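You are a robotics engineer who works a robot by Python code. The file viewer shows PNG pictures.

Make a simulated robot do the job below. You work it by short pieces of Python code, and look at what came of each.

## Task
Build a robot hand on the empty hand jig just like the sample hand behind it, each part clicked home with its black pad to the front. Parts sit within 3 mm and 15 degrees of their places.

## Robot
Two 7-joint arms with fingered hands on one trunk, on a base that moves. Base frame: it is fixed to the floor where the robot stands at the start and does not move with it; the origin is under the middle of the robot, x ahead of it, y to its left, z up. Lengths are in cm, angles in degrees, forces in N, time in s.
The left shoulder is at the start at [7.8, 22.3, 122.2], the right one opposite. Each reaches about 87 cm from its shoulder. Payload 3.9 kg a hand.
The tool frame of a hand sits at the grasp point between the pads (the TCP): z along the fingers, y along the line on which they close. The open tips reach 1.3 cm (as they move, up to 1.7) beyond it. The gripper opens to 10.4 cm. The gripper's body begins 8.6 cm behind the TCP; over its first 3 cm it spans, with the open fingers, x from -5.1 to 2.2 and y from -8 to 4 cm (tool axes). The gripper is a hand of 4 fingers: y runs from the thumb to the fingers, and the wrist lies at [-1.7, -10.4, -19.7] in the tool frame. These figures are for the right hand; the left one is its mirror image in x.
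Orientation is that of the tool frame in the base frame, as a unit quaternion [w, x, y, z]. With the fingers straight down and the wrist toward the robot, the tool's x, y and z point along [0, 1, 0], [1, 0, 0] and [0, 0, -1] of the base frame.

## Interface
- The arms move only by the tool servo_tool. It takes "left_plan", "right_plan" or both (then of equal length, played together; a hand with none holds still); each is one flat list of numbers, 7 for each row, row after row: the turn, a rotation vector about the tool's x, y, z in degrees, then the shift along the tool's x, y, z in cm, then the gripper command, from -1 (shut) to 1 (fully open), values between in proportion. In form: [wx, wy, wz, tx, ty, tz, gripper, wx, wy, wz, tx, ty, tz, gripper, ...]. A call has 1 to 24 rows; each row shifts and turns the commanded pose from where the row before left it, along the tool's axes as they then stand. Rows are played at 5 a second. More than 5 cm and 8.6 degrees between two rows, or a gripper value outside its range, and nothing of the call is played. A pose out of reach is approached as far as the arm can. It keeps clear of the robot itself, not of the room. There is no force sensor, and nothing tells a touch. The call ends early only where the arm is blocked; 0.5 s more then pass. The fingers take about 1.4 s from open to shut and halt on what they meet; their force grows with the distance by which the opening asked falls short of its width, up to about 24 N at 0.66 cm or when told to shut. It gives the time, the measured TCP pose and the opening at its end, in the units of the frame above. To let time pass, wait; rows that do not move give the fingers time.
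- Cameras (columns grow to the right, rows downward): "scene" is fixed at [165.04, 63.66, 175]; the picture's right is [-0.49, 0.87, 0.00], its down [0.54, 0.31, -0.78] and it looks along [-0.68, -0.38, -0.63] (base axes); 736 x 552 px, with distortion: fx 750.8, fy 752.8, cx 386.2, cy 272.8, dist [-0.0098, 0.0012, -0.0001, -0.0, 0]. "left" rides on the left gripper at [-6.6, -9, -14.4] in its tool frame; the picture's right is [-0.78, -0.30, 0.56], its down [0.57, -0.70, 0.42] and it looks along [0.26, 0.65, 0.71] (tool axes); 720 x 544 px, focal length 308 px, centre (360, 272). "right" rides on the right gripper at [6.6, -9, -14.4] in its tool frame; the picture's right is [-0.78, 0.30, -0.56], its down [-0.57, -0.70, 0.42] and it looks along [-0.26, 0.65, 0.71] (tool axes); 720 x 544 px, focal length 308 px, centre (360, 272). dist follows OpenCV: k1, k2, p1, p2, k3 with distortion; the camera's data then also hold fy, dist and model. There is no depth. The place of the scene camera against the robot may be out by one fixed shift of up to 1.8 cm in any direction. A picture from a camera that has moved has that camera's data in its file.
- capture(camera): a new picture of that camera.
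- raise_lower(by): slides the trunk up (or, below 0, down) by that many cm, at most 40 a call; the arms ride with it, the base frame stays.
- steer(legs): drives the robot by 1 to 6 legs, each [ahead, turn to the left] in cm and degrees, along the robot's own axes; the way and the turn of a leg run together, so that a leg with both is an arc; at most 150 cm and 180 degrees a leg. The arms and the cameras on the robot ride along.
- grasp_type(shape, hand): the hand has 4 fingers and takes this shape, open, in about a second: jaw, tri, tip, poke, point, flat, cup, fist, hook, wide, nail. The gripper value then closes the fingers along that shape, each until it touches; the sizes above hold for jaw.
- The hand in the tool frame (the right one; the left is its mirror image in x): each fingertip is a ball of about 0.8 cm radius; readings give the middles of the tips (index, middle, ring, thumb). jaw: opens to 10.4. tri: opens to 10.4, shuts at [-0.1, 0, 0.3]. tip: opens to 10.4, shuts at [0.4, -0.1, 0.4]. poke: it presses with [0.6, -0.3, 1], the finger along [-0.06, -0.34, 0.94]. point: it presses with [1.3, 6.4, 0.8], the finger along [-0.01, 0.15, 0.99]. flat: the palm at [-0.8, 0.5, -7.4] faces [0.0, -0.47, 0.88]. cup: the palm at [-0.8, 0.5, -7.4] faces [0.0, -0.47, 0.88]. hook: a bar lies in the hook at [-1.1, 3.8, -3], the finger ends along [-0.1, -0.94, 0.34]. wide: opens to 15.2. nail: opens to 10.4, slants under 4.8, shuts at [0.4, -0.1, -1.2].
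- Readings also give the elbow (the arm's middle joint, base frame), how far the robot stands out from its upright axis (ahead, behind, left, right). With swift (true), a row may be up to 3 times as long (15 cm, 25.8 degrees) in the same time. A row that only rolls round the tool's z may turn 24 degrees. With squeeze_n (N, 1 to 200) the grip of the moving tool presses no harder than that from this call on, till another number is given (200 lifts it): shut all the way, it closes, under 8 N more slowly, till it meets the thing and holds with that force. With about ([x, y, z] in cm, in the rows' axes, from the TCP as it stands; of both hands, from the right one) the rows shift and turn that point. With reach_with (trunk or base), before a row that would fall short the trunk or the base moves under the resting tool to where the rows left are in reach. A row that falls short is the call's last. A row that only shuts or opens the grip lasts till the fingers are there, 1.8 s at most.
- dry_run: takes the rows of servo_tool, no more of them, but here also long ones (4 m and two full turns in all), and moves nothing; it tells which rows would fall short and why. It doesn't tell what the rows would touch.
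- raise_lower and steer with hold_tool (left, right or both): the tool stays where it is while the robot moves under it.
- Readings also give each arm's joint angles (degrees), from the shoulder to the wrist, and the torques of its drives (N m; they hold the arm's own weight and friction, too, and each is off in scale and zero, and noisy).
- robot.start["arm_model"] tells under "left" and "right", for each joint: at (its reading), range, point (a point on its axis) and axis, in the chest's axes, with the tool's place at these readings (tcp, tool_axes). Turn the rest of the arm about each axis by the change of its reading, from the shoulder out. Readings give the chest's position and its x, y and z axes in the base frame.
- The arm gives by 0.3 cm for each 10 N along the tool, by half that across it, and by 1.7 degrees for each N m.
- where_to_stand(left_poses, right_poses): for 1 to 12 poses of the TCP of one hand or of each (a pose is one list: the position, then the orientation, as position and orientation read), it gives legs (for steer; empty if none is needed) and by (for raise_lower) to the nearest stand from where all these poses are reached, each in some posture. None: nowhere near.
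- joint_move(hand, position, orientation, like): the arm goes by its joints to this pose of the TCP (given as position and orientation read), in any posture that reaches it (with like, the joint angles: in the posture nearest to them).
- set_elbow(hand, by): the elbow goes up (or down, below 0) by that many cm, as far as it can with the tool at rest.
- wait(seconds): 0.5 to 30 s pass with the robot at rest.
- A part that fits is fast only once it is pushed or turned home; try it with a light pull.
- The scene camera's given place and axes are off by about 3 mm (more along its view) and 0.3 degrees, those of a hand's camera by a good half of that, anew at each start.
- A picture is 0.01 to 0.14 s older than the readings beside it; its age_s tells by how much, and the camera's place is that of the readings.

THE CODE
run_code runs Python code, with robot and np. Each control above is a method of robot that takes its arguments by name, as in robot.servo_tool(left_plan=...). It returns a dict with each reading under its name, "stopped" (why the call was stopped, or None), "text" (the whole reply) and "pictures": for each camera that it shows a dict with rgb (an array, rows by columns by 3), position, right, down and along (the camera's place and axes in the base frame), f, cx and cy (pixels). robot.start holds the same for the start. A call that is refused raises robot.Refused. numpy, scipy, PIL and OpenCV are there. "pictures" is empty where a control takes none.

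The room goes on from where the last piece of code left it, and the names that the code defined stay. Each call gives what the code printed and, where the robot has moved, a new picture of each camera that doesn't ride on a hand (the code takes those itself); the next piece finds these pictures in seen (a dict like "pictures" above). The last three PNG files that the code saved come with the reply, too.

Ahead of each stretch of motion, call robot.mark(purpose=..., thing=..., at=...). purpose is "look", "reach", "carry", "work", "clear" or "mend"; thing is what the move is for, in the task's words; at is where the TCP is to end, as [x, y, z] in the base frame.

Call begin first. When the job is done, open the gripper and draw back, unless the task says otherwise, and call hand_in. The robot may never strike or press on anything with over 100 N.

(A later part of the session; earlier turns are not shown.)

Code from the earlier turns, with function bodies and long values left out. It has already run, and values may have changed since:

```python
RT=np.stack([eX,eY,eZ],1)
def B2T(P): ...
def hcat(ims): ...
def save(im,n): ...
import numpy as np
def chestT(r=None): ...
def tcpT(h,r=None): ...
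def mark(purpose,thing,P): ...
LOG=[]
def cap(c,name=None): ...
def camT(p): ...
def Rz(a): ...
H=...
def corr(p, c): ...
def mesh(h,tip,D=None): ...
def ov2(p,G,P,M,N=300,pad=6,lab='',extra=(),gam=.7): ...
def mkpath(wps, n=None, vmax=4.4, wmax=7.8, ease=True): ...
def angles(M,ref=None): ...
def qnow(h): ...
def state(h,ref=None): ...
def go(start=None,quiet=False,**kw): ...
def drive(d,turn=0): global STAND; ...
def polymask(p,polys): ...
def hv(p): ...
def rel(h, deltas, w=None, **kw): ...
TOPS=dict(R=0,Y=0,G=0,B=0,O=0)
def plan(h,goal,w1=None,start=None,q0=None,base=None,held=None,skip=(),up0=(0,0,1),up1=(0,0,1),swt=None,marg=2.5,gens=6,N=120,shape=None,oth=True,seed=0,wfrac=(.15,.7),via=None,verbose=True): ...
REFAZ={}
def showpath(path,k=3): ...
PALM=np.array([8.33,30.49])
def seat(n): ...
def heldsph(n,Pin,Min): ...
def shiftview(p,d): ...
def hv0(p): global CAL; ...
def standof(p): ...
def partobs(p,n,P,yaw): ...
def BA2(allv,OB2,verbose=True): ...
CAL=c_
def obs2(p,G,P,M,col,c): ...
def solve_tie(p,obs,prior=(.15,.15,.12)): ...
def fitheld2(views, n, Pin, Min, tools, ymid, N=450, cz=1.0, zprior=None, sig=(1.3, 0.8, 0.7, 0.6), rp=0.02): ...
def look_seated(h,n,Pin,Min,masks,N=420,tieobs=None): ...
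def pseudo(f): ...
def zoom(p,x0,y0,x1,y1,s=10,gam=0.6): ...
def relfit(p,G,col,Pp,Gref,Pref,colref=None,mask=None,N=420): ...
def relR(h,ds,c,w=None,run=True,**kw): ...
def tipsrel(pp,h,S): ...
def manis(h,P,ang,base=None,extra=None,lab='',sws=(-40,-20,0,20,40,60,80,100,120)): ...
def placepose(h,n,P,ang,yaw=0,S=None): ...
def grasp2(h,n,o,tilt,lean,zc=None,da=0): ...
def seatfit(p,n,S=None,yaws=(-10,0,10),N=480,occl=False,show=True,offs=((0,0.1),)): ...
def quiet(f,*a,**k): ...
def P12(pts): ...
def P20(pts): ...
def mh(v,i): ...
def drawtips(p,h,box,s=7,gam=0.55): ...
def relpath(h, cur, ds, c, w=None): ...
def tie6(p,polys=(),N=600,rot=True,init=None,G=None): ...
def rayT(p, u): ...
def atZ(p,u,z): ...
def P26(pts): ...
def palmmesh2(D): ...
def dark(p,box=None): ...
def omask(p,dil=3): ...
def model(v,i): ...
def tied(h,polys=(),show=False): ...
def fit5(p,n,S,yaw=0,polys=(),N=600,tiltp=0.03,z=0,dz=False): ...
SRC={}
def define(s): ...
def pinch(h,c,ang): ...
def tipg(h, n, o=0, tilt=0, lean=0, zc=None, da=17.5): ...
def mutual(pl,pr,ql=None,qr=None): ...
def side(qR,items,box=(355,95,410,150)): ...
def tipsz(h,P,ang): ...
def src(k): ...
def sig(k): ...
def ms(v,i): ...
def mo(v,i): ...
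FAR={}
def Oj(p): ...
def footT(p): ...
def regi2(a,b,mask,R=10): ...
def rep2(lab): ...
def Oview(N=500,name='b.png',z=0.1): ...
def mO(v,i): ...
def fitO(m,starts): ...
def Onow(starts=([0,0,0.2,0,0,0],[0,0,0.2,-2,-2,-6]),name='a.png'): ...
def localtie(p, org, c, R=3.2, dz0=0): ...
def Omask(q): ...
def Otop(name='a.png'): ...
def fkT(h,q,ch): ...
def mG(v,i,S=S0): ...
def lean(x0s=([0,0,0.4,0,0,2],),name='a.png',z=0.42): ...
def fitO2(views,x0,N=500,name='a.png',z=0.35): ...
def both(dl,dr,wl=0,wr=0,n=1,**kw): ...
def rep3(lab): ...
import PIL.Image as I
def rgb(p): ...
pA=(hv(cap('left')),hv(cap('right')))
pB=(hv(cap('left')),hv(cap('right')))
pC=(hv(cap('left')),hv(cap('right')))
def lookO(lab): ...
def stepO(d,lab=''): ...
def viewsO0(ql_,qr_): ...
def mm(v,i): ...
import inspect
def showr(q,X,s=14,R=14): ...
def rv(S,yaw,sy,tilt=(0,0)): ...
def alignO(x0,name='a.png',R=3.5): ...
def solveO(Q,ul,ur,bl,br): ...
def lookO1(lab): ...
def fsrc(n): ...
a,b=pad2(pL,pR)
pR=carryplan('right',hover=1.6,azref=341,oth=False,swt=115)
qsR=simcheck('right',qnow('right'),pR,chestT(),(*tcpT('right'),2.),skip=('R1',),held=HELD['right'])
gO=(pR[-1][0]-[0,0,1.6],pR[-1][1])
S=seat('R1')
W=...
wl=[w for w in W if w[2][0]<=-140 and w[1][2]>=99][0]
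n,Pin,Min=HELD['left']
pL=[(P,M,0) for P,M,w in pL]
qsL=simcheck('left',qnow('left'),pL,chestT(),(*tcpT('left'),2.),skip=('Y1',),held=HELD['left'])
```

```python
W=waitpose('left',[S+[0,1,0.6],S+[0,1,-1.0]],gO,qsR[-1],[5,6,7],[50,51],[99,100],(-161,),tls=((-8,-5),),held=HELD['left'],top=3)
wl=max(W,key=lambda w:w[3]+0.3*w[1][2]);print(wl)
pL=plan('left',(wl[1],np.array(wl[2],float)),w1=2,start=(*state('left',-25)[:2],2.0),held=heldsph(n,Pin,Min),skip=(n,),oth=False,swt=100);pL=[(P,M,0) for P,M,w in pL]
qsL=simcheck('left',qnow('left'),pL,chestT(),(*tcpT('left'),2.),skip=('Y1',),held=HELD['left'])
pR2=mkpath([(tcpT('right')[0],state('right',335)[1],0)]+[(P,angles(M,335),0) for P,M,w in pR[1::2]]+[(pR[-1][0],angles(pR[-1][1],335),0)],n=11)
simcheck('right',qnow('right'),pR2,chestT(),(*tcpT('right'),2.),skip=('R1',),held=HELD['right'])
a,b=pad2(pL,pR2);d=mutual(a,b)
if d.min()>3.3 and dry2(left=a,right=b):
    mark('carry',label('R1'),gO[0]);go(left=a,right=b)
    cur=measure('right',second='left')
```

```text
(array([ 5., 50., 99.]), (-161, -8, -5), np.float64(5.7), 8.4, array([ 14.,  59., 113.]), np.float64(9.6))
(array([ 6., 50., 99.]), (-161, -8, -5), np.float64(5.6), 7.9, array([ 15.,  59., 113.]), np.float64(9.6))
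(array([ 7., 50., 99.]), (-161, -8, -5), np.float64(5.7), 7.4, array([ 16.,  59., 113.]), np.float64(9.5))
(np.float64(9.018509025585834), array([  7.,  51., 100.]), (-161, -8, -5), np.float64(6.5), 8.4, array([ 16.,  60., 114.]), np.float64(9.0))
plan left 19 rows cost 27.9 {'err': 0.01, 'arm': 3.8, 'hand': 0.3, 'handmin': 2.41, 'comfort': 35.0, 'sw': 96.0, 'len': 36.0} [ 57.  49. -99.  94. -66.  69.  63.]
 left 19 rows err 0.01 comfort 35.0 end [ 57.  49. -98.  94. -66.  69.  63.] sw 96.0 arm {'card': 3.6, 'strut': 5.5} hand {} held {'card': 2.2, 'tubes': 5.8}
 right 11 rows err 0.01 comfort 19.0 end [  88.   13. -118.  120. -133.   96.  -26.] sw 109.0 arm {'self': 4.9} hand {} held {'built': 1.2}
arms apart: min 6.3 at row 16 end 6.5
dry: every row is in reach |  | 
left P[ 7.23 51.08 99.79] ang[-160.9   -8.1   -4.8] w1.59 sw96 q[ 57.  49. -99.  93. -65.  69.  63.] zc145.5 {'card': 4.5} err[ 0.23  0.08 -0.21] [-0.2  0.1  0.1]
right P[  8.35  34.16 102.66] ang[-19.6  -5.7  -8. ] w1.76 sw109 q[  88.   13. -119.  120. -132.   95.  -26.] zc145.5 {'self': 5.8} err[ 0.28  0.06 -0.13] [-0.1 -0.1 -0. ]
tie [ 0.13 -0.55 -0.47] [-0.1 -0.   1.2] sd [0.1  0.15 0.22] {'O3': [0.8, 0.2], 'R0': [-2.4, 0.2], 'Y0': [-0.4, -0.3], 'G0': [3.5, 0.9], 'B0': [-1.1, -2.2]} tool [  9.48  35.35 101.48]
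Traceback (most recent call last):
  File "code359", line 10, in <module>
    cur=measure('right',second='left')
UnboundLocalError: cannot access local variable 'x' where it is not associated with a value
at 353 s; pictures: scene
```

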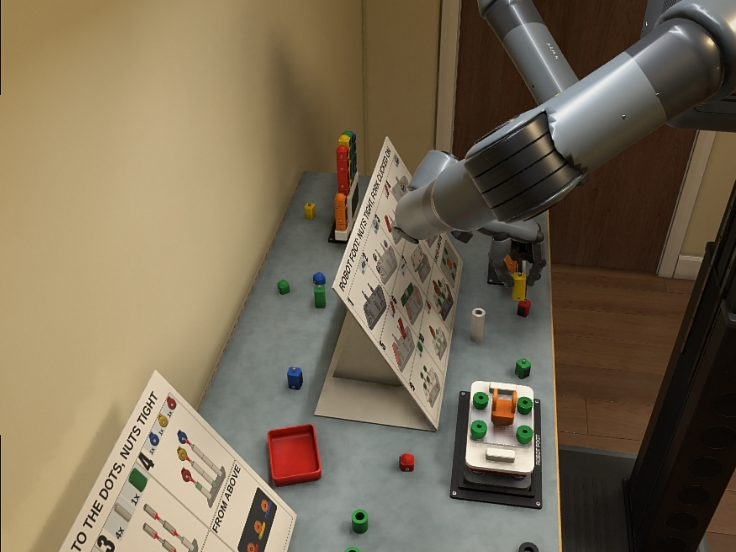

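```python
pl=hv(cap('left'));pr=hv(cap('right'))
def allmesh(): return catmesh([(mesh(H[n],n[1]=='3'),BUILT[n][0]-np.r_[PALM,96.],Rz(180+BUILT[n][1])) for n in BUILT])
save(hcat([ov2(p,allmesh(),np.r_[PALM,96.],np.eye(3),N=800,pad=50,gam=0.7) for p in (pl,pr)]),'a.png')
I.fromarray(np.hstack([pl['rgb'],pr['rgb']])).save('b.png')
s=SRC['tieall'];print(s[s.find('        if usepalm and'):][:2200])
```

```text
if usepalm and (it or not obs):
            m=addocc(q,builtitems(),2);fr,npx=visfrac(m,PM,Ppalm,Rz(180))
            if npx>1500 and fr>0.5:
                r=roi2(m,PM,Ppalm,Rz(180),2);l=(labels(m,PM,Ppalm,Rz(180),r,1)>0)&~(m['occ'][r[1]:r[3],r[0]:r[2]]>0);uc=np.argwhere(l)[:,::-1].mean(0)+r[:2]
                V=Ppalm+np.array([[x,y,z] for x in (-1.4,1.4) for y in np.linspace(-5,8,14) for z in (np.linspace(0,8,9) if y<=5 else (0,1,2))])
                V=V[(V[:,0]>PALM[0])==(cam[0]>PALM[0])];X=V[np.linalg.norm(projT(q,V)-uc,axis=1).argmin()];d,e1,e2=basis(q,X)
                v,cst=fit2([m],None,lambda v,i:(PM,Ppalm+v[0]*e1+v[1]*e2,Rz(180)),np.zeros(2),[0.04]*2,prior=(1,1),sig=(2,1.2,0.7),ss=3)
                obs.append(('palm',X,projT(q,X+v[0]*e1+v[1]*e2),0.5 if fr>0.5 else 0.9))
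        if obs: q,x,sd,res=solve6(p,obs,c)
    q.pop('occ',None)
    if show: print('tie',x[:3].round(2),x[3:].round(1),'sd',sd.round(2),res,'tool',q['tool'][0].round(2))
    t=ov2(q,PM,Ppalm,Rz(180),N=N,pad=25,gam=0.65,extra=[(*stack(k),np.eye(3),(0,255,255)) for k in 'ORYGB' if stack(k)]+[(SCREW,PT[k],np.eye(3),(255,0,255)) for k in ('jbl','jbr','jfl','jfr')])
    q['tile']=t;return q
at 353 s; pictures: a.png, b.png
```

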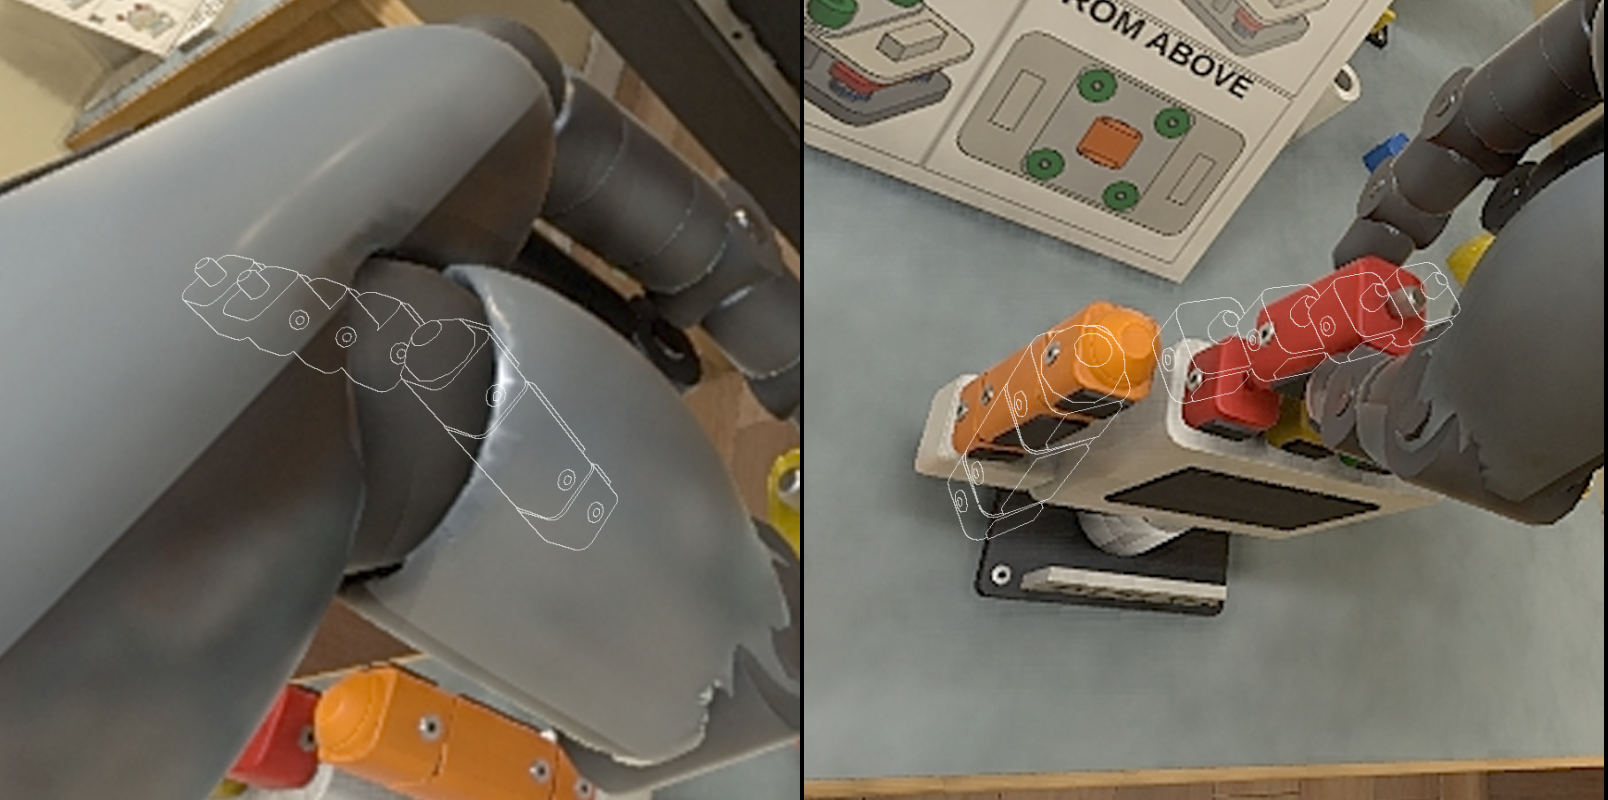

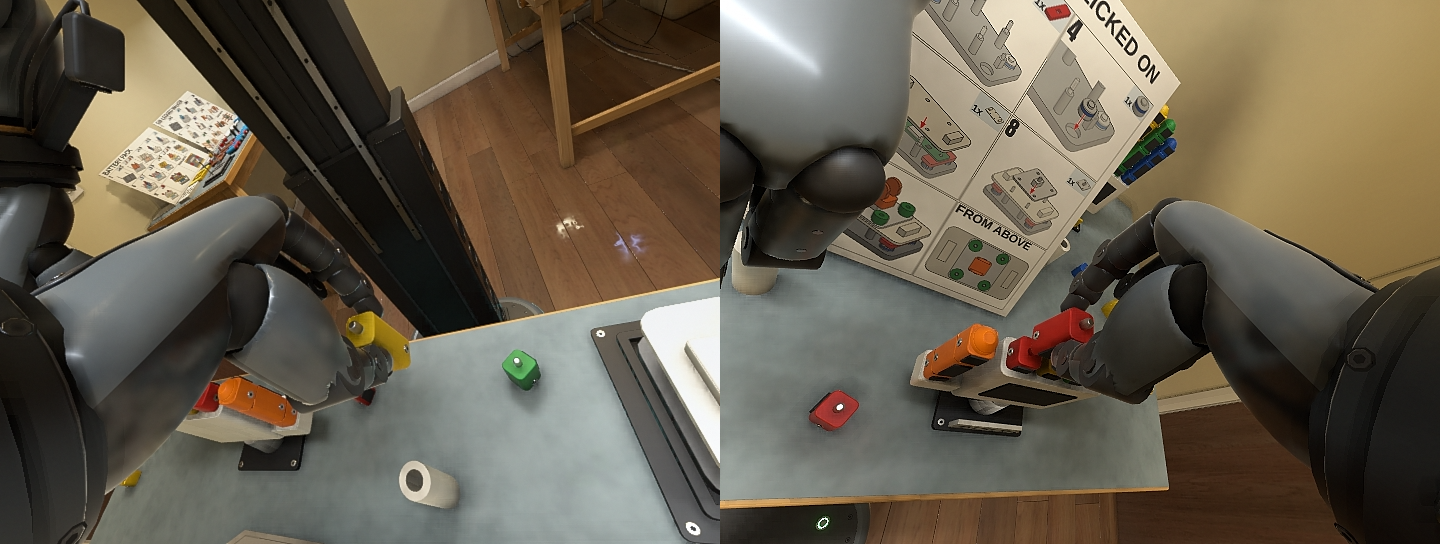

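```python
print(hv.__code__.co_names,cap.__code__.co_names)
import types
users=[k for k,v in globals().items() if isinstance(v,types.FunctionType) and 'CAMT' in v.__code__.co_names];print(users)
import dis
dis.dis(hv)
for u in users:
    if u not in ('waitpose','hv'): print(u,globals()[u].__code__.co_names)
```

```text
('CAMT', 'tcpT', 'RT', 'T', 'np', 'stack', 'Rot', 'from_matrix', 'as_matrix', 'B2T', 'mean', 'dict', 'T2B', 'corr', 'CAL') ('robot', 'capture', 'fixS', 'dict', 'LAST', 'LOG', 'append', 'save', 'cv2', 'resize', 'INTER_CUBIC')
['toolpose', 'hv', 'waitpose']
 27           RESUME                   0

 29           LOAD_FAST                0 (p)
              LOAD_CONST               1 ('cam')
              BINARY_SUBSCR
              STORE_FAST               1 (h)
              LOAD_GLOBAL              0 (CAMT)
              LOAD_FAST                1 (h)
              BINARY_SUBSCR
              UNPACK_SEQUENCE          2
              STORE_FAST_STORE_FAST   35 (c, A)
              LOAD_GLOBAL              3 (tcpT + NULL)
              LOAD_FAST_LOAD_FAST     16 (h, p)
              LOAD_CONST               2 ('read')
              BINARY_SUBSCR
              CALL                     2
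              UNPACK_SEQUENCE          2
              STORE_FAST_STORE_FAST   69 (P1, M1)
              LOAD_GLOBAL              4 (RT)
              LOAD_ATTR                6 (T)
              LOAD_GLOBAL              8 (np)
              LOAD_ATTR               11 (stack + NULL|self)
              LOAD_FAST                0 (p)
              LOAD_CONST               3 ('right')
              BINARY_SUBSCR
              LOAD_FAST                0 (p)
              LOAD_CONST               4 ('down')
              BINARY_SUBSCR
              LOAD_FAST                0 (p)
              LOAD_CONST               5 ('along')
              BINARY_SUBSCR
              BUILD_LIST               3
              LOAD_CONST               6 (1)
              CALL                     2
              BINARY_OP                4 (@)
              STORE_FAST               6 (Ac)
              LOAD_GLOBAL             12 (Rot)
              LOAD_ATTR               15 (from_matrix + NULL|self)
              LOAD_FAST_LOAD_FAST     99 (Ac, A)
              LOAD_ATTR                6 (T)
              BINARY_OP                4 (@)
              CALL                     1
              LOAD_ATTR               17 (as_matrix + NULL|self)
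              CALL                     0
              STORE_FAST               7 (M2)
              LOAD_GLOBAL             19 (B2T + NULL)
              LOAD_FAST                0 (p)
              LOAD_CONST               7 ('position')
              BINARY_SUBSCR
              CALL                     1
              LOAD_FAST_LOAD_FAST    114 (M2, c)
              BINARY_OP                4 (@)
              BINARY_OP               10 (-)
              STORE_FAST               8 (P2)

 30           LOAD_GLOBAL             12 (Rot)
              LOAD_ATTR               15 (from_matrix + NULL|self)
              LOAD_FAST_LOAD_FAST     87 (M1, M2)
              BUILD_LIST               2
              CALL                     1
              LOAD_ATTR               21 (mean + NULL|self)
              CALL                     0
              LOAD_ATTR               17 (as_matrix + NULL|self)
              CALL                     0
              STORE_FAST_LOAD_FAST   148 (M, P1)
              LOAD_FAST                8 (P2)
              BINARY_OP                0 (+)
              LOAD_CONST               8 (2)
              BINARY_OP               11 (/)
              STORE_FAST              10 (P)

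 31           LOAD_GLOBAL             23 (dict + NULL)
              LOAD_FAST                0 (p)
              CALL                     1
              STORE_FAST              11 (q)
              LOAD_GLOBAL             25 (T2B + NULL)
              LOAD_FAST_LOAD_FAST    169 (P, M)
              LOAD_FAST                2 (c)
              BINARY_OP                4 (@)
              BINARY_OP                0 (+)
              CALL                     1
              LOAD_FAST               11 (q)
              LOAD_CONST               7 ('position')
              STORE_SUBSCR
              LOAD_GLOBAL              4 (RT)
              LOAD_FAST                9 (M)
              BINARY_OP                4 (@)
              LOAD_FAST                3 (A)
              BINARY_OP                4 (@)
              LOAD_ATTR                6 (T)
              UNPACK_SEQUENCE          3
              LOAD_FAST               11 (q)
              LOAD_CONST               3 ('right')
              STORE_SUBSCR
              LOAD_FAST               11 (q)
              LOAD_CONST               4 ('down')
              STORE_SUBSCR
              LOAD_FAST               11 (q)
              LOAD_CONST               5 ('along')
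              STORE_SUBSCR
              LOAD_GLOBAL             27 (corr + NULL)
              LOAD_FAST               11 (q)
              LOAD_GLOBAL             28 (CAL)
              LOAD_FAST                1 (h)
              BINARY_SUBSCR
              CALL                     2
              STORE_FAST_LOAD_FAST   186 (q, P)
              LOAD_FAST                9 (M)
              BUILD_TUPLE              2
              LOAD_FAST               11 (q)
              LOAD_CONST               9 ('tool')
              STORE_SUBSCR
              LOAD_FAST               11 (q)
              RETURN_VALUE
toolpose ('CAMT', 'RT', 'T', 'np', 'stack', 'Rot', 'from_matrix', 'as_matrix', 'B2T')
at 353 s; pictures: none, as the robot has not moved
```

```python
def recover(p):
    q0=dict(p);q1=corr(dict(q0),CAL[p['cam']]);ax=lambda q:np.stack([q['right'],q['down'],q['along']],1)
    Rr=ax(q0).T@ax(q1);tr=ax(q0).T@(q1['position']-q0['position'])
    A0_=ax(p)@Rr.T;pos0=p['position']-A0_@tr;P,M=p['tool']
    return M.T@(B2T(pos0)-P),M.T@RT.T@A0_
rec={}
for h,i in (('left',0),('right',1)):
    rs=[recover(x[i]) for x in (pA,pB,pC)];print(h,rs[0][0].round(4),np.abs(rs[0][0]-rs[2][0]).max(),np.abs(rs[0][1]-rs[2][1]).max());print(rs[0][1].round(3).T.tolist());rec[h]=rs[0]
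CAMT=rec
raw=LOG[129];print(raw['cam'],raw['read']['t'],pC[0]['read']['t'],np.abs(hv(dict(raw))['position']-pC[0]['position']).max(),np.abs(hv(dict(raw))['along']-pC[0]['along']).max())
import builtins
def allnames(co):
    s=set(co.co_names)
    for c in co.co_consts:
        if isinstance(c,types.CodeType): s|=allnames(c)
    return s
used=set()
for k,v in list(globals().items()):
    if isinstance(v,types.FunctionType) and v.__globals__ is globals(): used|=allnames(v.__code__)
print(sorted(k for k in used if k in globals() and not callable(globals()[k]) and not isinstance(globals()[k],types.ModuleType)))
```

```text
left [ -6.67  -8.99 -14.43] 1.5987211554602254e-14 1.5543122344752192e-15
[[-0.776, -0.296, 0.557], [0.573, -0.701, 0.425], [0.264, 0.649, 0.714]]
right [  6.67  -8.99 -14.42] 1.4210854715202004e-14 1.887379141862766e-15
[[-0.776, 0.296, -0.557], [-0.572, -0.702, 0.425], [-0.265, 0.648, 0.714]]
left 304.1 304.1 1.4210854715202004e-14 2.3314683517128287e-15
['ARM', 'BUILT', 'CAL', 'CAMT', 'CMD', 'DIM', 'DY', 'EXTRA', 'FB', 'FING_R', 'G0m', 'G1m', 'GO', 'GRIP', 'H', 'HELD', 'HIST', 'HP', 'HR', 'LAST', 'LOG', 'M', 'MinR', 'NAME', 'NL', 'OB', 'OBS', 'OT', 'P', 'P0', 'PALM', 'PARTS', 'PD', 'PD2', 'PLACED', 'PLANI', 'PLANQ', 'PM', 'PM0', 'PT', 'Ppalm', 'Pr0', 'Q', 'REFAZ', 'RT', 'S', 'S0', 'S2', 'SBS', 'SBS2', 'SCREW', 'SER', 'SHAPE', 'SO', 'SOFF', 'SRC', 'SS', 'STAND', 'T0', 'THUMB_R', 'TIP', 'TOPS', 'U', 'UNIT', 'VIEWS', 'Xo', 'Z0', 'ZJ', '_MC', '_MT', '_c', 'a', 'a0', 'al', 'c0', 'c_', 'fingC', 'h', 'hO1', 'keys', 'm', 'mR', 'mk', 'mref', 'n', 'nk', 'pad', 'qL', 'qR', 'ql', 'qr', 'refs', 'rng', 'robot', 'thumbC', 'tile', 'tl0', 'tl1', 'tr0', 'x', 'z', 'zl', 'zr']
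at 353 s; pictures: none, as the robot has not moved
```

```python
s=SRC['waitpose'];s=s[s.find('def ownmask'):].replace("c0,A=CAMT[h];m=","c0,A=CAMT[h];A=A.T;m=")
s=s.replace("Co=np.vstack([Co,Ao[k]]);ro=np.r_[ro,ra[k]];out=[]","Cb=np.array([BUILT[n][0]+[0,0,z] for n in BUILT for z in np.arange(0.8,H[n]+0.3,0.8) if np.linalg.norm((BUILT[n][0]-targets[0])[:2])>1.6]);Cb=Cb.reshape(-1,3);nb=len(Cb)\n    Co=np.vstack([Co,Ao[k]]);ro=np.r_[ro,ra[k]];out=[];Cv=np.vstack([Co,Cb]);rv_=np.r_[ro,np.full(nb,0.95)]")
s=s.replace("s=np.clip((Co-cam)@e,0,L-0.3)","s=np.clip((Cv-cam)@e,0,L-0.3)").replace("np.linalg.norm(cam+s[:,None]*e-Co,axis=1)-ro)","np.linalg.norm(cam+s[:,None]*e-Cv,axis=1)-rv_)")
define(s)
cur=measure('right',second='left')
```

```text
tie [ 0.05  0.03 -0.15] [-0.  -0.  -0.1] sd [0.08 0.09 0.16] {'jfl': [0.1, 0.0], 'O3': [0.2, -0.2], 'R0': [-0.3, 0.3]} tool [  8.36  34.09 102.49]
tie [0.13 0.07 0.02] [-0.1 -0.1  0. ] sd [0.11 0.16 0.11] {'jbl': [0.0, 0.0], 'O3': [0.3, 0.3], 'R0': [-0.3, -0.3]} tool [ 7.47 51.09 99.8 ]
held R1 d [ 0.06 -0.03 -0.03] [0.5 0.2 3. ] costs [(55, 3), (57, 2), (70, 1)] | bottom rel seat [0.3  0.07 1.31] rot [ 0.4 -0.1 -3.1]
 in hand: shift [ 0.09 -0.03 -0.03] turn [-0.5  0.1 -3. ] tips in part [[-1.29, -0.14, 2.72], [1.87, -0.22, 2.84]]
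at 353 s; pictures: a.png
```

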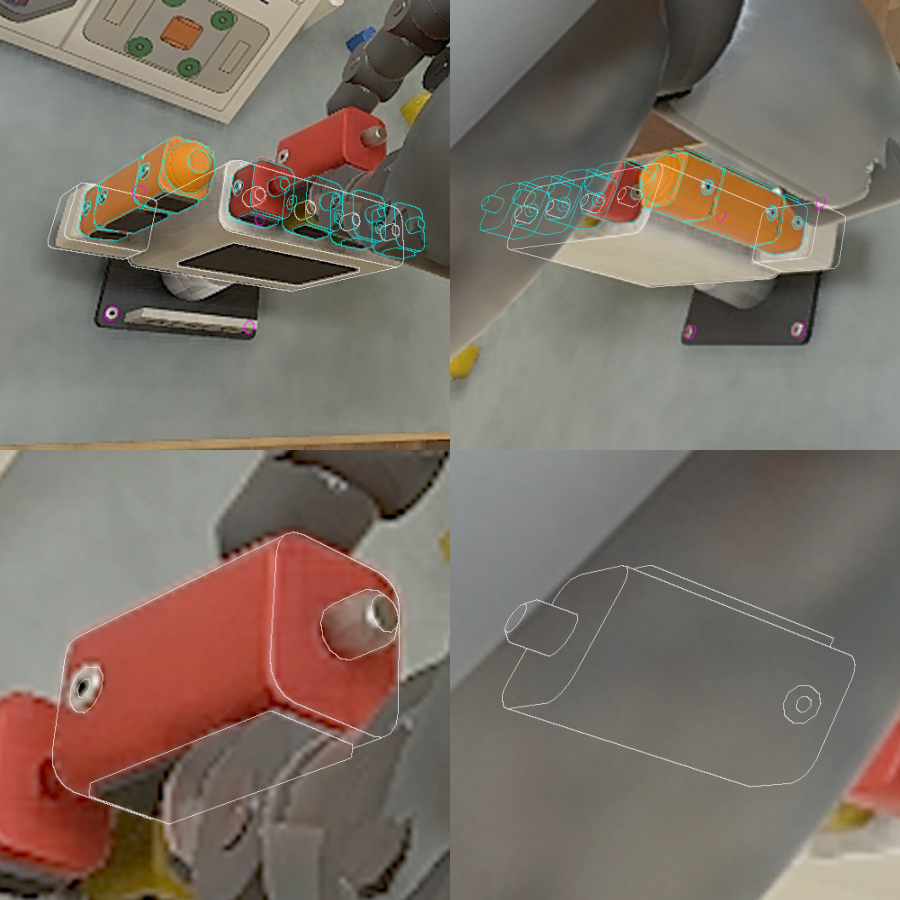

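```python
S=seat('R1');mk_l=ownmask('left',HELD['left'])
W=waitpose('left',[S+[0.3,1,1.6],S+[0.3,1,0.6],S+[0.6,1,-0.3]],(cur[0]-[0.3,0,1.3],cur[1]),qnow('right'),np.arange(3,17,2),np.arange(44,54,1.5),np.arange(98,108,1.5),(-161,-150),tls=((-8,-5),(-8,8),(-14,0),(-8,-14)),near=(tcpT('left')[0],-161),top=10,mask=mk_l)
```

```text
(array([ 3. , 45.5, 98. ]), (-161, -8, 8), np.float64(3.8), 6.7, array([ 11.,  57., 110.]), np.float64(11.5))
(array([ 3., 47., 98.]), (-161, -14, 0), np.float64(4.0), 6.9, array([ 12.,  57., 110.]), np.float64(11.4))
(array([ 5., 47., 98.]), (-161, -14, 0), np.float64(3.8), 6.1, array([ 14.,  57., 110.]), np.float64(11.3))
(array([ 7., 47., 98.]), (-161, -14, 0), np.float64(4.1), 5.7, array([ 16.,  57., 110.]), np.float64(11.1))
(array([ 5., 47., 98.]), (-161, -8, 8), np.float64(4.6), 6.7, array([ 13.,  59., 110.]), np.float64(11.0))
(array([ 3., 47., 98.]), (-161, -8, 8), np.float64(4.8), 7.6, array([ 11.,  59., 110.]), np.float64(11.0))
(array([ 5. , 48.5, 98. ]), (-161, -8, -14), np.float64(3.6), 6.1, array([ 14.,  55., 112.]), np.float64(10.9))
(array([ 3. , 48.5, 98. ]), (-161, -14, 0), np.float64(5.5), 8.0, array([ 12.,  59., 110.]), np.float64(10.9))
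(array([ 5. , 48.5, 98. ]), (-161, -14, 0), np.float64(5.3), 7.3, array([ 14.,  59., 110.]), np.float64(10.8))
(array([ 7., 47., 98.]), (-161, -8, 8), np.float64(4.6), 6.2, array([ 15.,  59., 110.]), np.float64(10.8))
at 353 s; pictures: none, as the robot has not moved
```

```python
define('''
def overpath(h,cur,z=0.9,yaw=0,k=None,dxy=(0,0)):
    n,Pin,Min=HELD[h];S=seat(n)+[dxy[0],dxy[1],0];Pt,Mt=toolfor(S,Rz(180+yaw),Pin,Min);P,M=cur;b0=P+M@Pin
    dR=Rot.from_matrix(Mt@M.T).as_rotvec(degrees=True);k=k or int(max(2,np.ceil(np.linalg.norm(dR)/5),np.ceil(np.linalg.norm(b0-S-[0,0,z])/0.8)));path=[]
    for i in range(1,k+1):
        f=i/k;g=1-(1-f)**2;Mi=Rot.from_rotvec(dR*g,degrees=True).as_matrix()@M
        b=np.r_[b0[:2]+(S[:2]-b0[:2])*g,b0[2]+(S[2]+z-b0[2])*f];path.append((b-Mi@Pin,Mi,0))
    mark('carry',label(n),Pt);return path
def rivcheck(h,cur,cams=('left','right'),name='b.png',R=3.0,qs=None):
    # foot of the held part against its parent, from the side rivets of both
    n,Pin,Min=HELD[h];P,M=cur;c=P+M@Pin;Mp=M@Min;par=parent(n);Sp,yp=BUILT[par];obs=[];ts=[];Qs={}
    for cam in cams:
        q=bare(qs[cam] if qs else tieall(cam,held=HELD.get(cam),show=False));Qs[cam]=q;sy=np.sign(camT(q)[1]-Sp[1])
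        e0=projT(q,rivX(Sp,Rz(yp),sy)).ravel();e1=projT(q,rivX(c,Mp@Rz(180),sy)).ravel()
        u0,k0=findriv(q,e0,R);u1,k1=findriv(q,e1+(u0-e0 if k0>5 else 0),R)
        print(' ',cam,'parent',(u0-e0).round(1),round(k0),'part',(u1-e1).round(1),round(k1));ts.append(rivtile(q,[u0,u1],[e0,e1]))
        if k1>5: obs.append((q,sy,u1,(u0-e0) if k0>5 else np.zeros(2),0.35 if k0>5 else 0.7))
    f=lambda x:np.r_[np.concatenate([(projT(q,rivX(c+x,Mp@Rz(180),sy)).ravel()+b-u1)/s for q,sy,u1,b,s in obs]+[np.zeros(0)]),x/0.2]
    s=least_squares(f,np.zeros(3));print('  rivets say: foot',(c+s.x-seat(n)).round(2),'change',s.x.round(2),'sd',np.sqrt(np.diag(np.linalg.inv(s.jac.T@s.jac))).round(2),'res',s.fun[:-3].round(1))
    save(hcat(ts),name);return s.x,Qs
''')
pR=overpath('right',cur,z=0.95,k=3)
sL=state('left',-161);pL=mkpath([(sL[0],sL[1],0),(np.array([7,47.8,98.]),np.array([-161,-13,0.]),0)],n=3)
print(mutual(pL,pR).round(1));simcheck('left',qnow('left'),pL,chestT(),(*tcpT('left'),2.),held=HELD['left'],skip=('Y1',))
go(start={'right':cur},left=pL,right=pR,quiet=True)
cur=measure('right',second='left');dx,Qs=rivcheck('right',cur)
```

```text
arms apart: min 5.0 at row 2 end 5.0
[6.2 5.4 5. ]
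 left 3 rows err 0.01 comfort 46.0 end [ 53.  44. -98.  87. -61.  69.  56.] sw 92.0 arm {'card': 3.1} hand {} held {'tubes': 5.9}
tie [ 0.04  0.07 -0.18] [ 0.   0.1 -0.1] sd [0.08 0.09 0.17] {'jfl': [0.2, 0.1], 'O3': [0.2, -0.1], 'R0': [0.0, 0.4], 'palm': [-3.0, -0.1]} tool [  8.13  33.95 102.13]
tie [ 0.04  0.01 -0.05] [0. 0. 0.] sd [0.1  0.19 0.13] {'O3': [0.0, 0.0], 'R0': [0.0, -0.0]} tool [ 7.06 47.71 98.02]
held R1 d [ 0.05 -0.08 -0.11] [ 0.2 -0.   0.9] costs [(183, 1), (186, -1), (195, 1)] | bottom rel seat [-0.04  0.02  1.04] rot [ 0.1  0.2 -0.8]
 in hand: shift [ 0.05 -0.09 -0.11] turn [-0.1 -0.  -0.9] tips in part [[-1.36, -0.08, 2.63], [1.8, -0.1, 2.75]]
  left parent [-0.6  0.5] -21 part [-3.  -1.2] -6
  right parent [-0.4 -0.7] 33 part [ 0.1 -0.1] 46
  rivets say: foot [-0.07 -0.01  1.05] change [-0.03 -0.04  0.01] sd [0.08 0.11 0.15] res [-0. -0.]
at 354 s; pictures: scene, a.png, b.png
```

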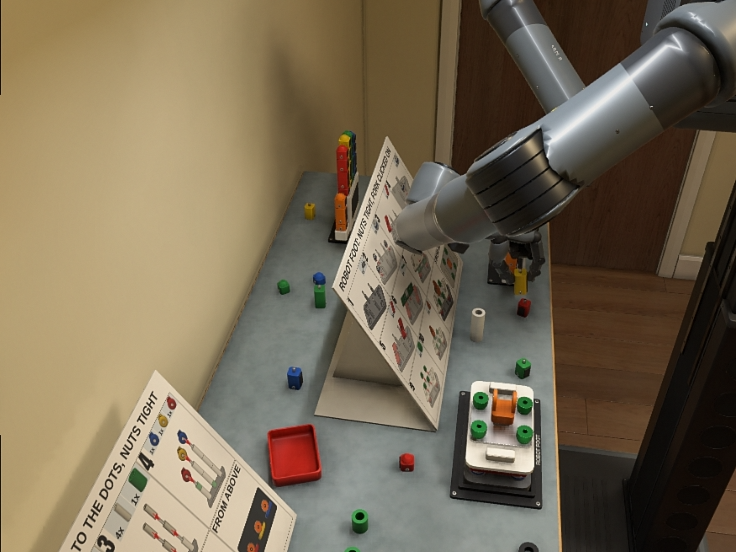

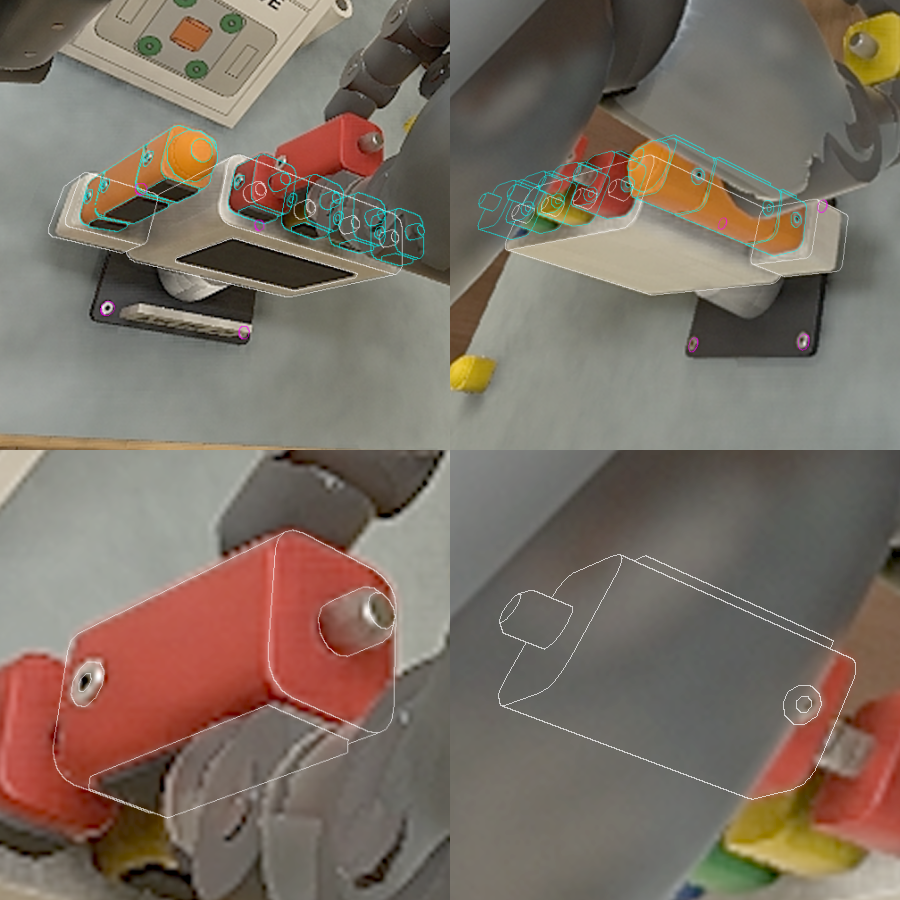

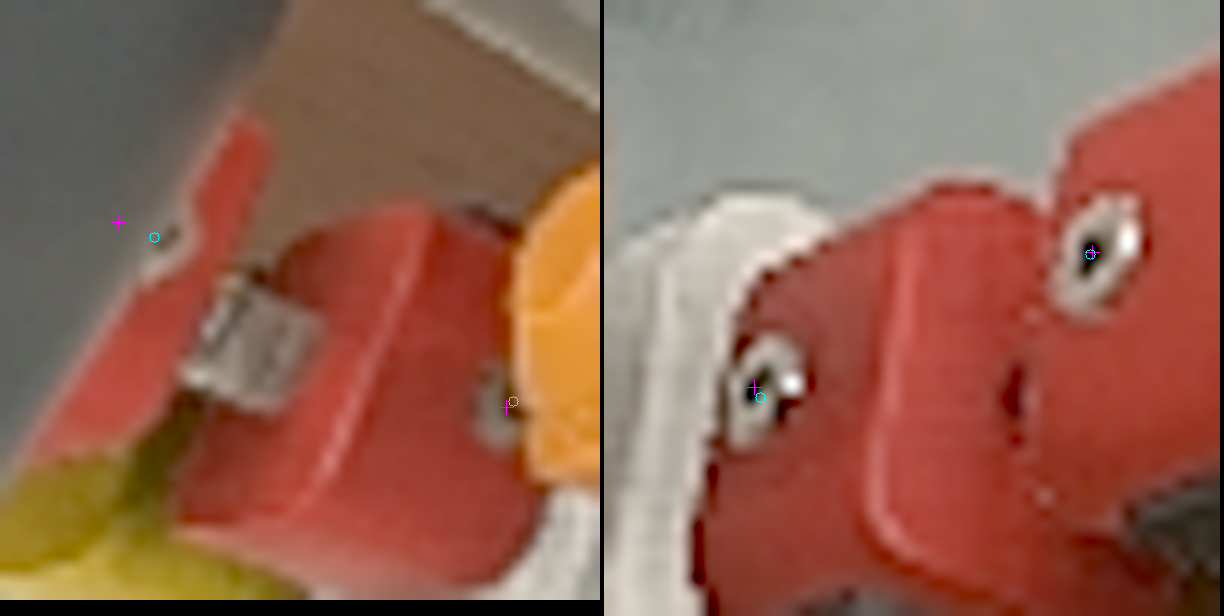

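```python
define('''
JT={}
def gapof(h,n,lab='',cam=None,g0=0.0,keep=True,R=3.0,yaw=None):
    # gap under part n from the spacing of its side rivet and its parent's, in the picture of one hand camera
    cam=cam or h;p=hv(cap(cam));par=parent(n);Sp,yp=BUILT[par];S=BUILT[n][0] if n in BUILT else seat(n)
    q=dict(p);d=JT.get(cam,np.zeros(3));q=shiftview(q,d) if np.any(d) else q;sy=np.sign(camT(q)[1]-Sp[1]);y=yp if yaw is None else yaw
    e0=projT(q,rivX(Sp,Rz(yp),sy)).ravel();u0,k0=findriv(q,e0,R+1.5);X1=rivX(S,Rz(y),sy)
    e1=projT(q,X1).ravel()+u0-e0;dz=(projT(q,X1+[0,0,0.1]).ravel()-projT(q,X1).ravel())*10;u1,k1=findriv(q,e1+dz*g0,R);d=u1-e1
    g=(round(float(d@dz/(dz@dz)),2),round(float(d@[dz[1],-dz[0]]/(dz@dz)),2))
    print(lab,'gap',g,'q',round(k0),round(k1),'parent off',(u0-e0).round(1),'F',force(h,T0[h]).round(1),'tcp',(tcpT(h)[0]-PZ[h]).round(2),'w',LAST[h+'_gripper_width'])
    if keep: TILES.append(rivtile(q,[u0,u1],[e0,e1])[::2,::2])
    return g
PZ={};TILES=[]
''')
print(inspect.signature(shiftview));dis.dis(shiftview) if False else None
p_=hv(cap('right'));q_=shiftview(p_,np.array([1.,0,0]));print(camT(q_)-camT(p_))
JT['right']=camT(Qs['right'])-camT(p_);print(JT)
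PZ['right']=tcpT('right')[0];TILES.clear()
F=put('right',cur,zend=0.25,dxy=(0.02,0))
gapof('right','R1','put',g0=0.25,yaw=-1);save(hcat(TILES),'a.png')
```

```text
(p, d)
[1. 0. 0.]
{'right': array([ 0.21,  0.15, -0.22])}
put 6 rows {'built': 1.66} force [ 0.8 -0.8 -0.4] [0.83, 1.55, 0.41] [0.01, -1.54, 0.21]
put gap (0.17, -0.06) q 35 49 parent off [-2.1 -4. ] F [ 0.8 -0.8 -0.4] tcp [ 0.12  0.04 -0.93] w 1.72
at 355 s; pictures: scene, a.png
```

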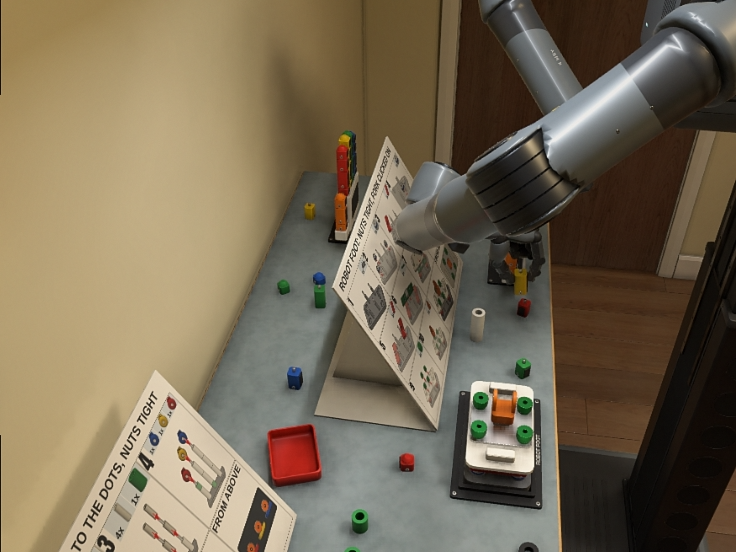

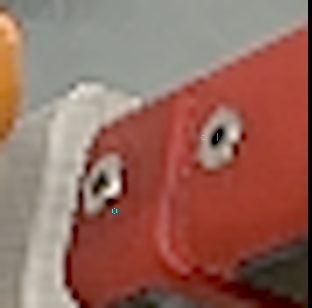

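```python
define('''
def axesT(q): return RT.T@np.stack([q['right'],q['down'],q['along']],1)
def settie(cam,q,p=None):
    p=p or hv(cap(cam));Rm=axesT(q)@axesT(p).T;JT[cam]=(Rm,camT(q)-Rm@camT(p))
def tied(cam,p=None):
    p=p or hv(cap(cam));Rm,t=JT.get(cam,(np.eye(3),np.zeros(3)));q=dict(p);q['position']=T2B(Rm@camT(p)+t)
    q['right'],q['down'],q['along']=(RT@Rm@axesT(p)).T;q['tool']=(Rm@p['tool'][0]+t,Rm@p['tool'][1]);return q
def gapof(h,n,lab='',cam=None,g0=0.0,keep=True,R=3.0,yaw=None):
    # gap under part n from the spacing of its side rivet and its parent's, in the picture of one hand camera
    cam=cam or h;q=tied(cam);par=parent(n);Sp,yp=BUILT[par];S=BUILT[n][0] if n in BUILT else seat(n)
    sy=np.sign(camT(q)[1]-Sp[1]);y=yp if yaw is None else yaw
    e0=projT(q,rivX(Sp,Rz(yp),sy)).ravel();u0,k0=findriv(q,e0,R+1.5);X1=rivX(S,Rz(y),sy)
    e1=projT(q,X1).ravel()+u0-e0;dz=(projT(q,X1+[0,0,0.1]).ravel()-projT(q,X1).ravel())*10;u1,k1=findriv(q,e1+dz*g0,R);d=u1-e1
    g=(round(float(d@dz/(dz@dz)),2),round(float(d@[dz[1],-dz[0]]/(dz@dz)),2))
    print(lab,cam[0],'gap',g,'q',round(k0),round(k1),'parent off',(u0-e0).round(1),'F',force(h,T0[h]).round(1),'tcp',(tcpT(h)[0]-PZ[h]).round(2),'w',LAST[h+'_gripper_width'])
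    if keep: t=rivtile(q,[u0,u1],[e0,e1]);TILES.append(cv2.resize(t,(420,420),interpolation=cv2.INTER_AREA))
    return g
''')
settie('right',Qs['right'],p_);TILES.clear()
gapof('right','R1','put',g0=0.2,yaw=-1)
mark('work',label('R1'),tcpT('right')[0]-[0,0,0.2])
rel('right',[(0,0,-0.2),(0,0,-0.4),(0,0,-0.55)]);gapof('right','R1','press',yaw=-1)
save(hcat(TILES),'a.png')
```

```text
put r gap (0.17, -0.07) q 36 48 parent off [-1.2 -1.2] F [ 0.8 -0.8 -0.4] tcp [ 0.12  0.04 -0.93] w 1.72
press r gap (-0.04, -0.09) q 37 44 parent off [-0.8 -1.1] F [ 0.4 -0.9 -7.2] tcp [ 0.03  0.14 -1.03] w 1.71
at 356 s; pictures: scene, a.png
```

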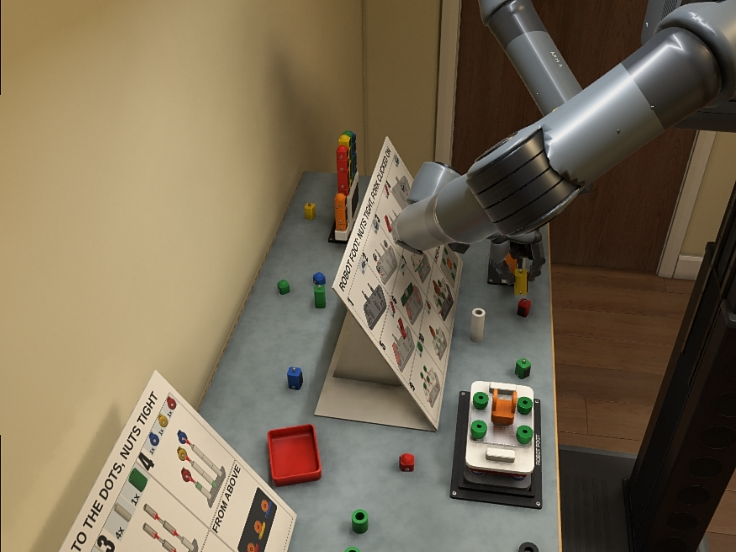

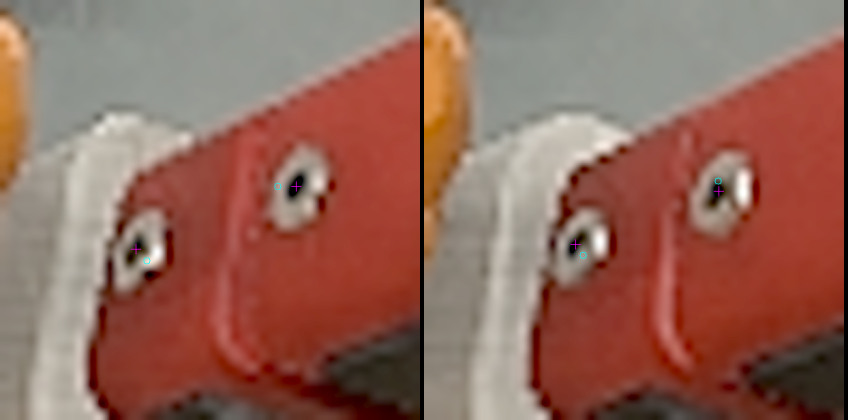

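```python
TILES.clear()
rel('right',[(0,0,-0.15)]);gapof('right','R1','press',yaw=-1)
mark('clear',label('R1'),tcpT('right')[0]+[0,0,4])
rel('right',[(0,0,0.25,0),(0,0,0.25,3.4)]);gapof('right','R1','open',yaw=-1)
BUILT['R1']=(seat('R1'),0.);TOPS['R']+=H['R1'];HELD.pop('right')
save(hcat(TILES),'b.png')
v,views=freefit('R1',['right','left'],hand='right',z=0.0)
```

```text
press r gap (-0.05, -0.08) q 35 46 parent off [-0.8 -1.1] F [  0.5  -0.8 -11. ] tcp [ 0.02  0.14 -1.06] w 1.72
open r gap (-0.03, -0.08) q 30 39 parent off [ 1. -1.] F [ 0.1  0.2 -0.4] tcp [ 0.21 -0.05 -1.14] w 3.53
free R1 pos [ 0.02 -0.03 -1.4 ] tilt [0.1 0.7] yaw 2.5 [(175, 2.5, -1.4), (227, 2.2, -1.27), (270, 0.0, -1.16)]
at 358 s; pictures: scene, b.png, a.png
```

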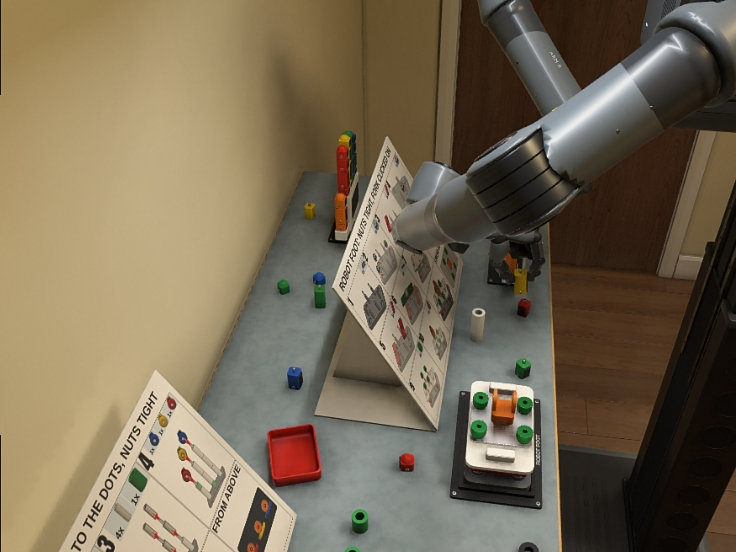

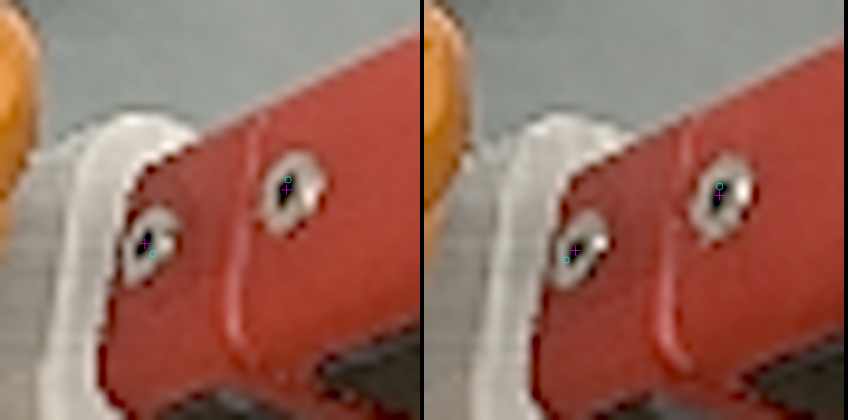

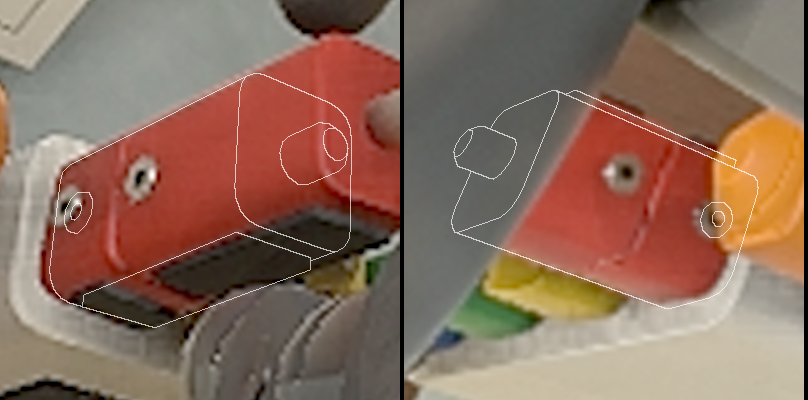

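```python
BUILT['R1']=(BUILT['R1'][0],2.5)
FB=baseAt(21.5)
for n,h in (('G1','right'),('B1','left')):
    FAR[n,h]=tsearch(n,h,FB,opts=(0,180),tilts=(-12,-6,0,4),leans=(-15,-8,0,8,15),ns=50,top=4)
REFAZ['left']=-161
pL=carryplan('left',hover=1.5,azref=-161,oth=False,swt=100)
qsL=simcheck('left',qnow('left'),pL,chestT(),(*tcpT('left'),2.),skip=('Y1',),held=HELD['left']);print(rowclr('left',pL))
S=seat('Y1');mk_r=ownmask('right')
W=waitpose('right',[S+[0,-1,0.6],S+[0,-1,1.6],S+[0,-0.95,0.0]],(pL[-1][0]-[0,0,1.5],pL[-1][1]),qsL[-1],np.arange(2,22,3),np.arange(10,30,2.5),np.arange(97,112,3),(-20,-45,-70,-95,-120),tls=((-8,0),(-8,-12),(-8,12)),near=(np.array([12,28,110]),-60),top=10,mask=mk_r)
```

```text
G1 r o0+ t4 l0 az-99 sw68 arm 3.6ca hand 2.6lo cf16 [  48.   -7.  -73.   38. -143.   96.  -22.]
G1 r o180- t0 l15 az81 sw77 arm 3.5ca hand 2.6lo cf48 [ 45.  25. -84.  79.  81. -38. -26.]
G1 r o180+ t-6 l0 az81 sw131 arm 1.7sa hand 1.9sa cf24 [  73.   21. -123.   86.  132.    7.  -51.]
B1 l o0+ t4 l0 az197 sw131 arm 1.8wa hand 1.8wa cf20 [  64.   43. -127.   62.  -39.   56.   19.]
B1 l o0- t4 l0 az197 sw132 arm 1.7wa hand 1.8wa cf34 [  64.   45. -113.   80.  121.  -55. -135.]
plan left 7 rows cost 11.7 {'err': 0.01, 'arm': 3.5, 'hand': -0.01, 'handmin': 0.57, 'comfort': 43.0, 'sw': 85.0, 'len': 25.0} [ 65.  20. -95.  78. -62.  67.  74.]
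   from [-161.  -13.   -0.] to [-163.   -6.   -1.]
(6,46,100|-161,-12,-0) > (5,39,104|-160,-11,1) > (6,31,107|-162,-9,2) > (8,31,103|-163,-6,-1)
 left 7 rows err 0.01 comfort 43.0 end [ 65.  20. -95.  78. -62.  67.  74.] sw 85.0 arm {'card': 4.2, 'built': 3.8} hand {'built': 0.95} held {'built': 0.6}
[6.2, 5.1, 4.0, 2.4, 2.4, 2.2, 0.9]
(array([ 5. , 17.5, 97. ]), (-20, -8, -12), np.float64(3.5), 7.0, array([ -2.,  30., 108.]), np.float64(15.8))
(array([ 5., 15., 97.]), (-20, -8, -12), np.float64(4.4), 9.5, array([ -2.,  27., 108.]), np.float64(15.8))
(array([ 2., 20., 97.]), (-20, -8, -12), np.float64(4.0), 5.2, array([ -5.,  32., 108.]), np.float64(15.0))
(array([ 2. , 17.5, 97. ]), (-20, -8, -12), np.float64(6.1), 7.4, array([ -5.,  30., 108.]), np.float64(15.1))
(array([ 5., 20., 97.]), (-20, -8, 0), np.float64(4.4), 4.5, array([ -3.,  30., 110.]), np.float64(13.6))
(array([ 5. , 17.5, 97. ]), (-20, -8, 0), np.float64(5.3), 7.0, array([ -3.,  28., 110.]), np.float64(13.5))
(array([ 2., 20., 97.]), (-20, -8, 0), np.float64(5.4), 5.5, array([ -6.,  30., 110.]), np.float64(13.2))
(array([ 2. , 17.5, 97. ]), (-20, -8, 0), np.float64(7.5), 7.7, array([ -6.,  28., 110.]), np.float64(13.1))
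(array([ 2., 15., 97.]), (-20, -8, 0), np.float64(8.9), 10.1, array([ -6.,  25., 110.]), np.float64(12.9))
(array([ 2., 20., 97.]), (-45, -8, 12), np.float64(4.4), 6.1, array([ -3.,  30., 111.]), np.float64(12.3))
at 358 s; pictures: none, as the robot has not moved
```

```python
W=waitpose('right',[S+[0,-1,0.6],S+[0,-1,1.6],S+[0,-0.95,0.0]],(pL[-1][0]-[0,0,1.5],pL[-1][1]),qsL[-1],np.arange(0,18,2),np.arange(8,24,2),np.arange(97,108,2),(-20,0,20),tls=((-8,0),(-8,-12),(-8,12)),near=(np.array([10,28,108]),-40),top=0,mask=mk_r)
def facing(w,S,sy): e=w[5]-S;return e[1]*sy/np.linalg.norm(e)
W2=[w for w in W if facing(w,S,-1)>0.38]
for w in W2[:8]: print(w[1:],round(facing(w,S,-1),2))
```

```text
(array([10., 16., 97.]), (0, -8, -12), np.float64(4.0), 8.1, array([ -1.,  25., 108.]), np.float64(15.8)) 0.44
(array([ 8., 16., 97.]), (0, -8, -12), np.float64(5.9), 7.7, array([ -3.,  25., 108.]), np.float64(15.4)) 0.41
(array([12., 18., 97.]), (20, -8, -12), np.float64(5.2), 6.4, array([ -1.,  23., 108.]), np.float64(15.4)) 0.54
(array([14., 16., 97.]), (20, -8, -12), np.float64(4.7), 9.1, array([  1.,  21., 108.]), np.float64(15.4)) 0.66
(array([10., 18., 97.]), (20, -8, -12), np.float64(4.6), 5.5, array([ -3.,  23., 108.]), np.float64(14.8)) 0.5
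(array([12., 16., 97.]), (20, -8, -12), np.float64(6.2), 8.1, array([ -1.,  21., 108.]), np.float64(14.9)) 0.62
(array([10., 16., 97.]), (20, -8, -12), np.float64(6.4), 7.2, array([ -3.,  21., 108.]), np.float64(14.4)) 0.58
(array([ 8., 18., 97.]), (20, -8, -12), np.float64(4.0), 4.8, array([ -5.,  23., 108.]), np.float64(14.2)) 0.47
at 358 s; pictures: none, as the robot has not moved
```

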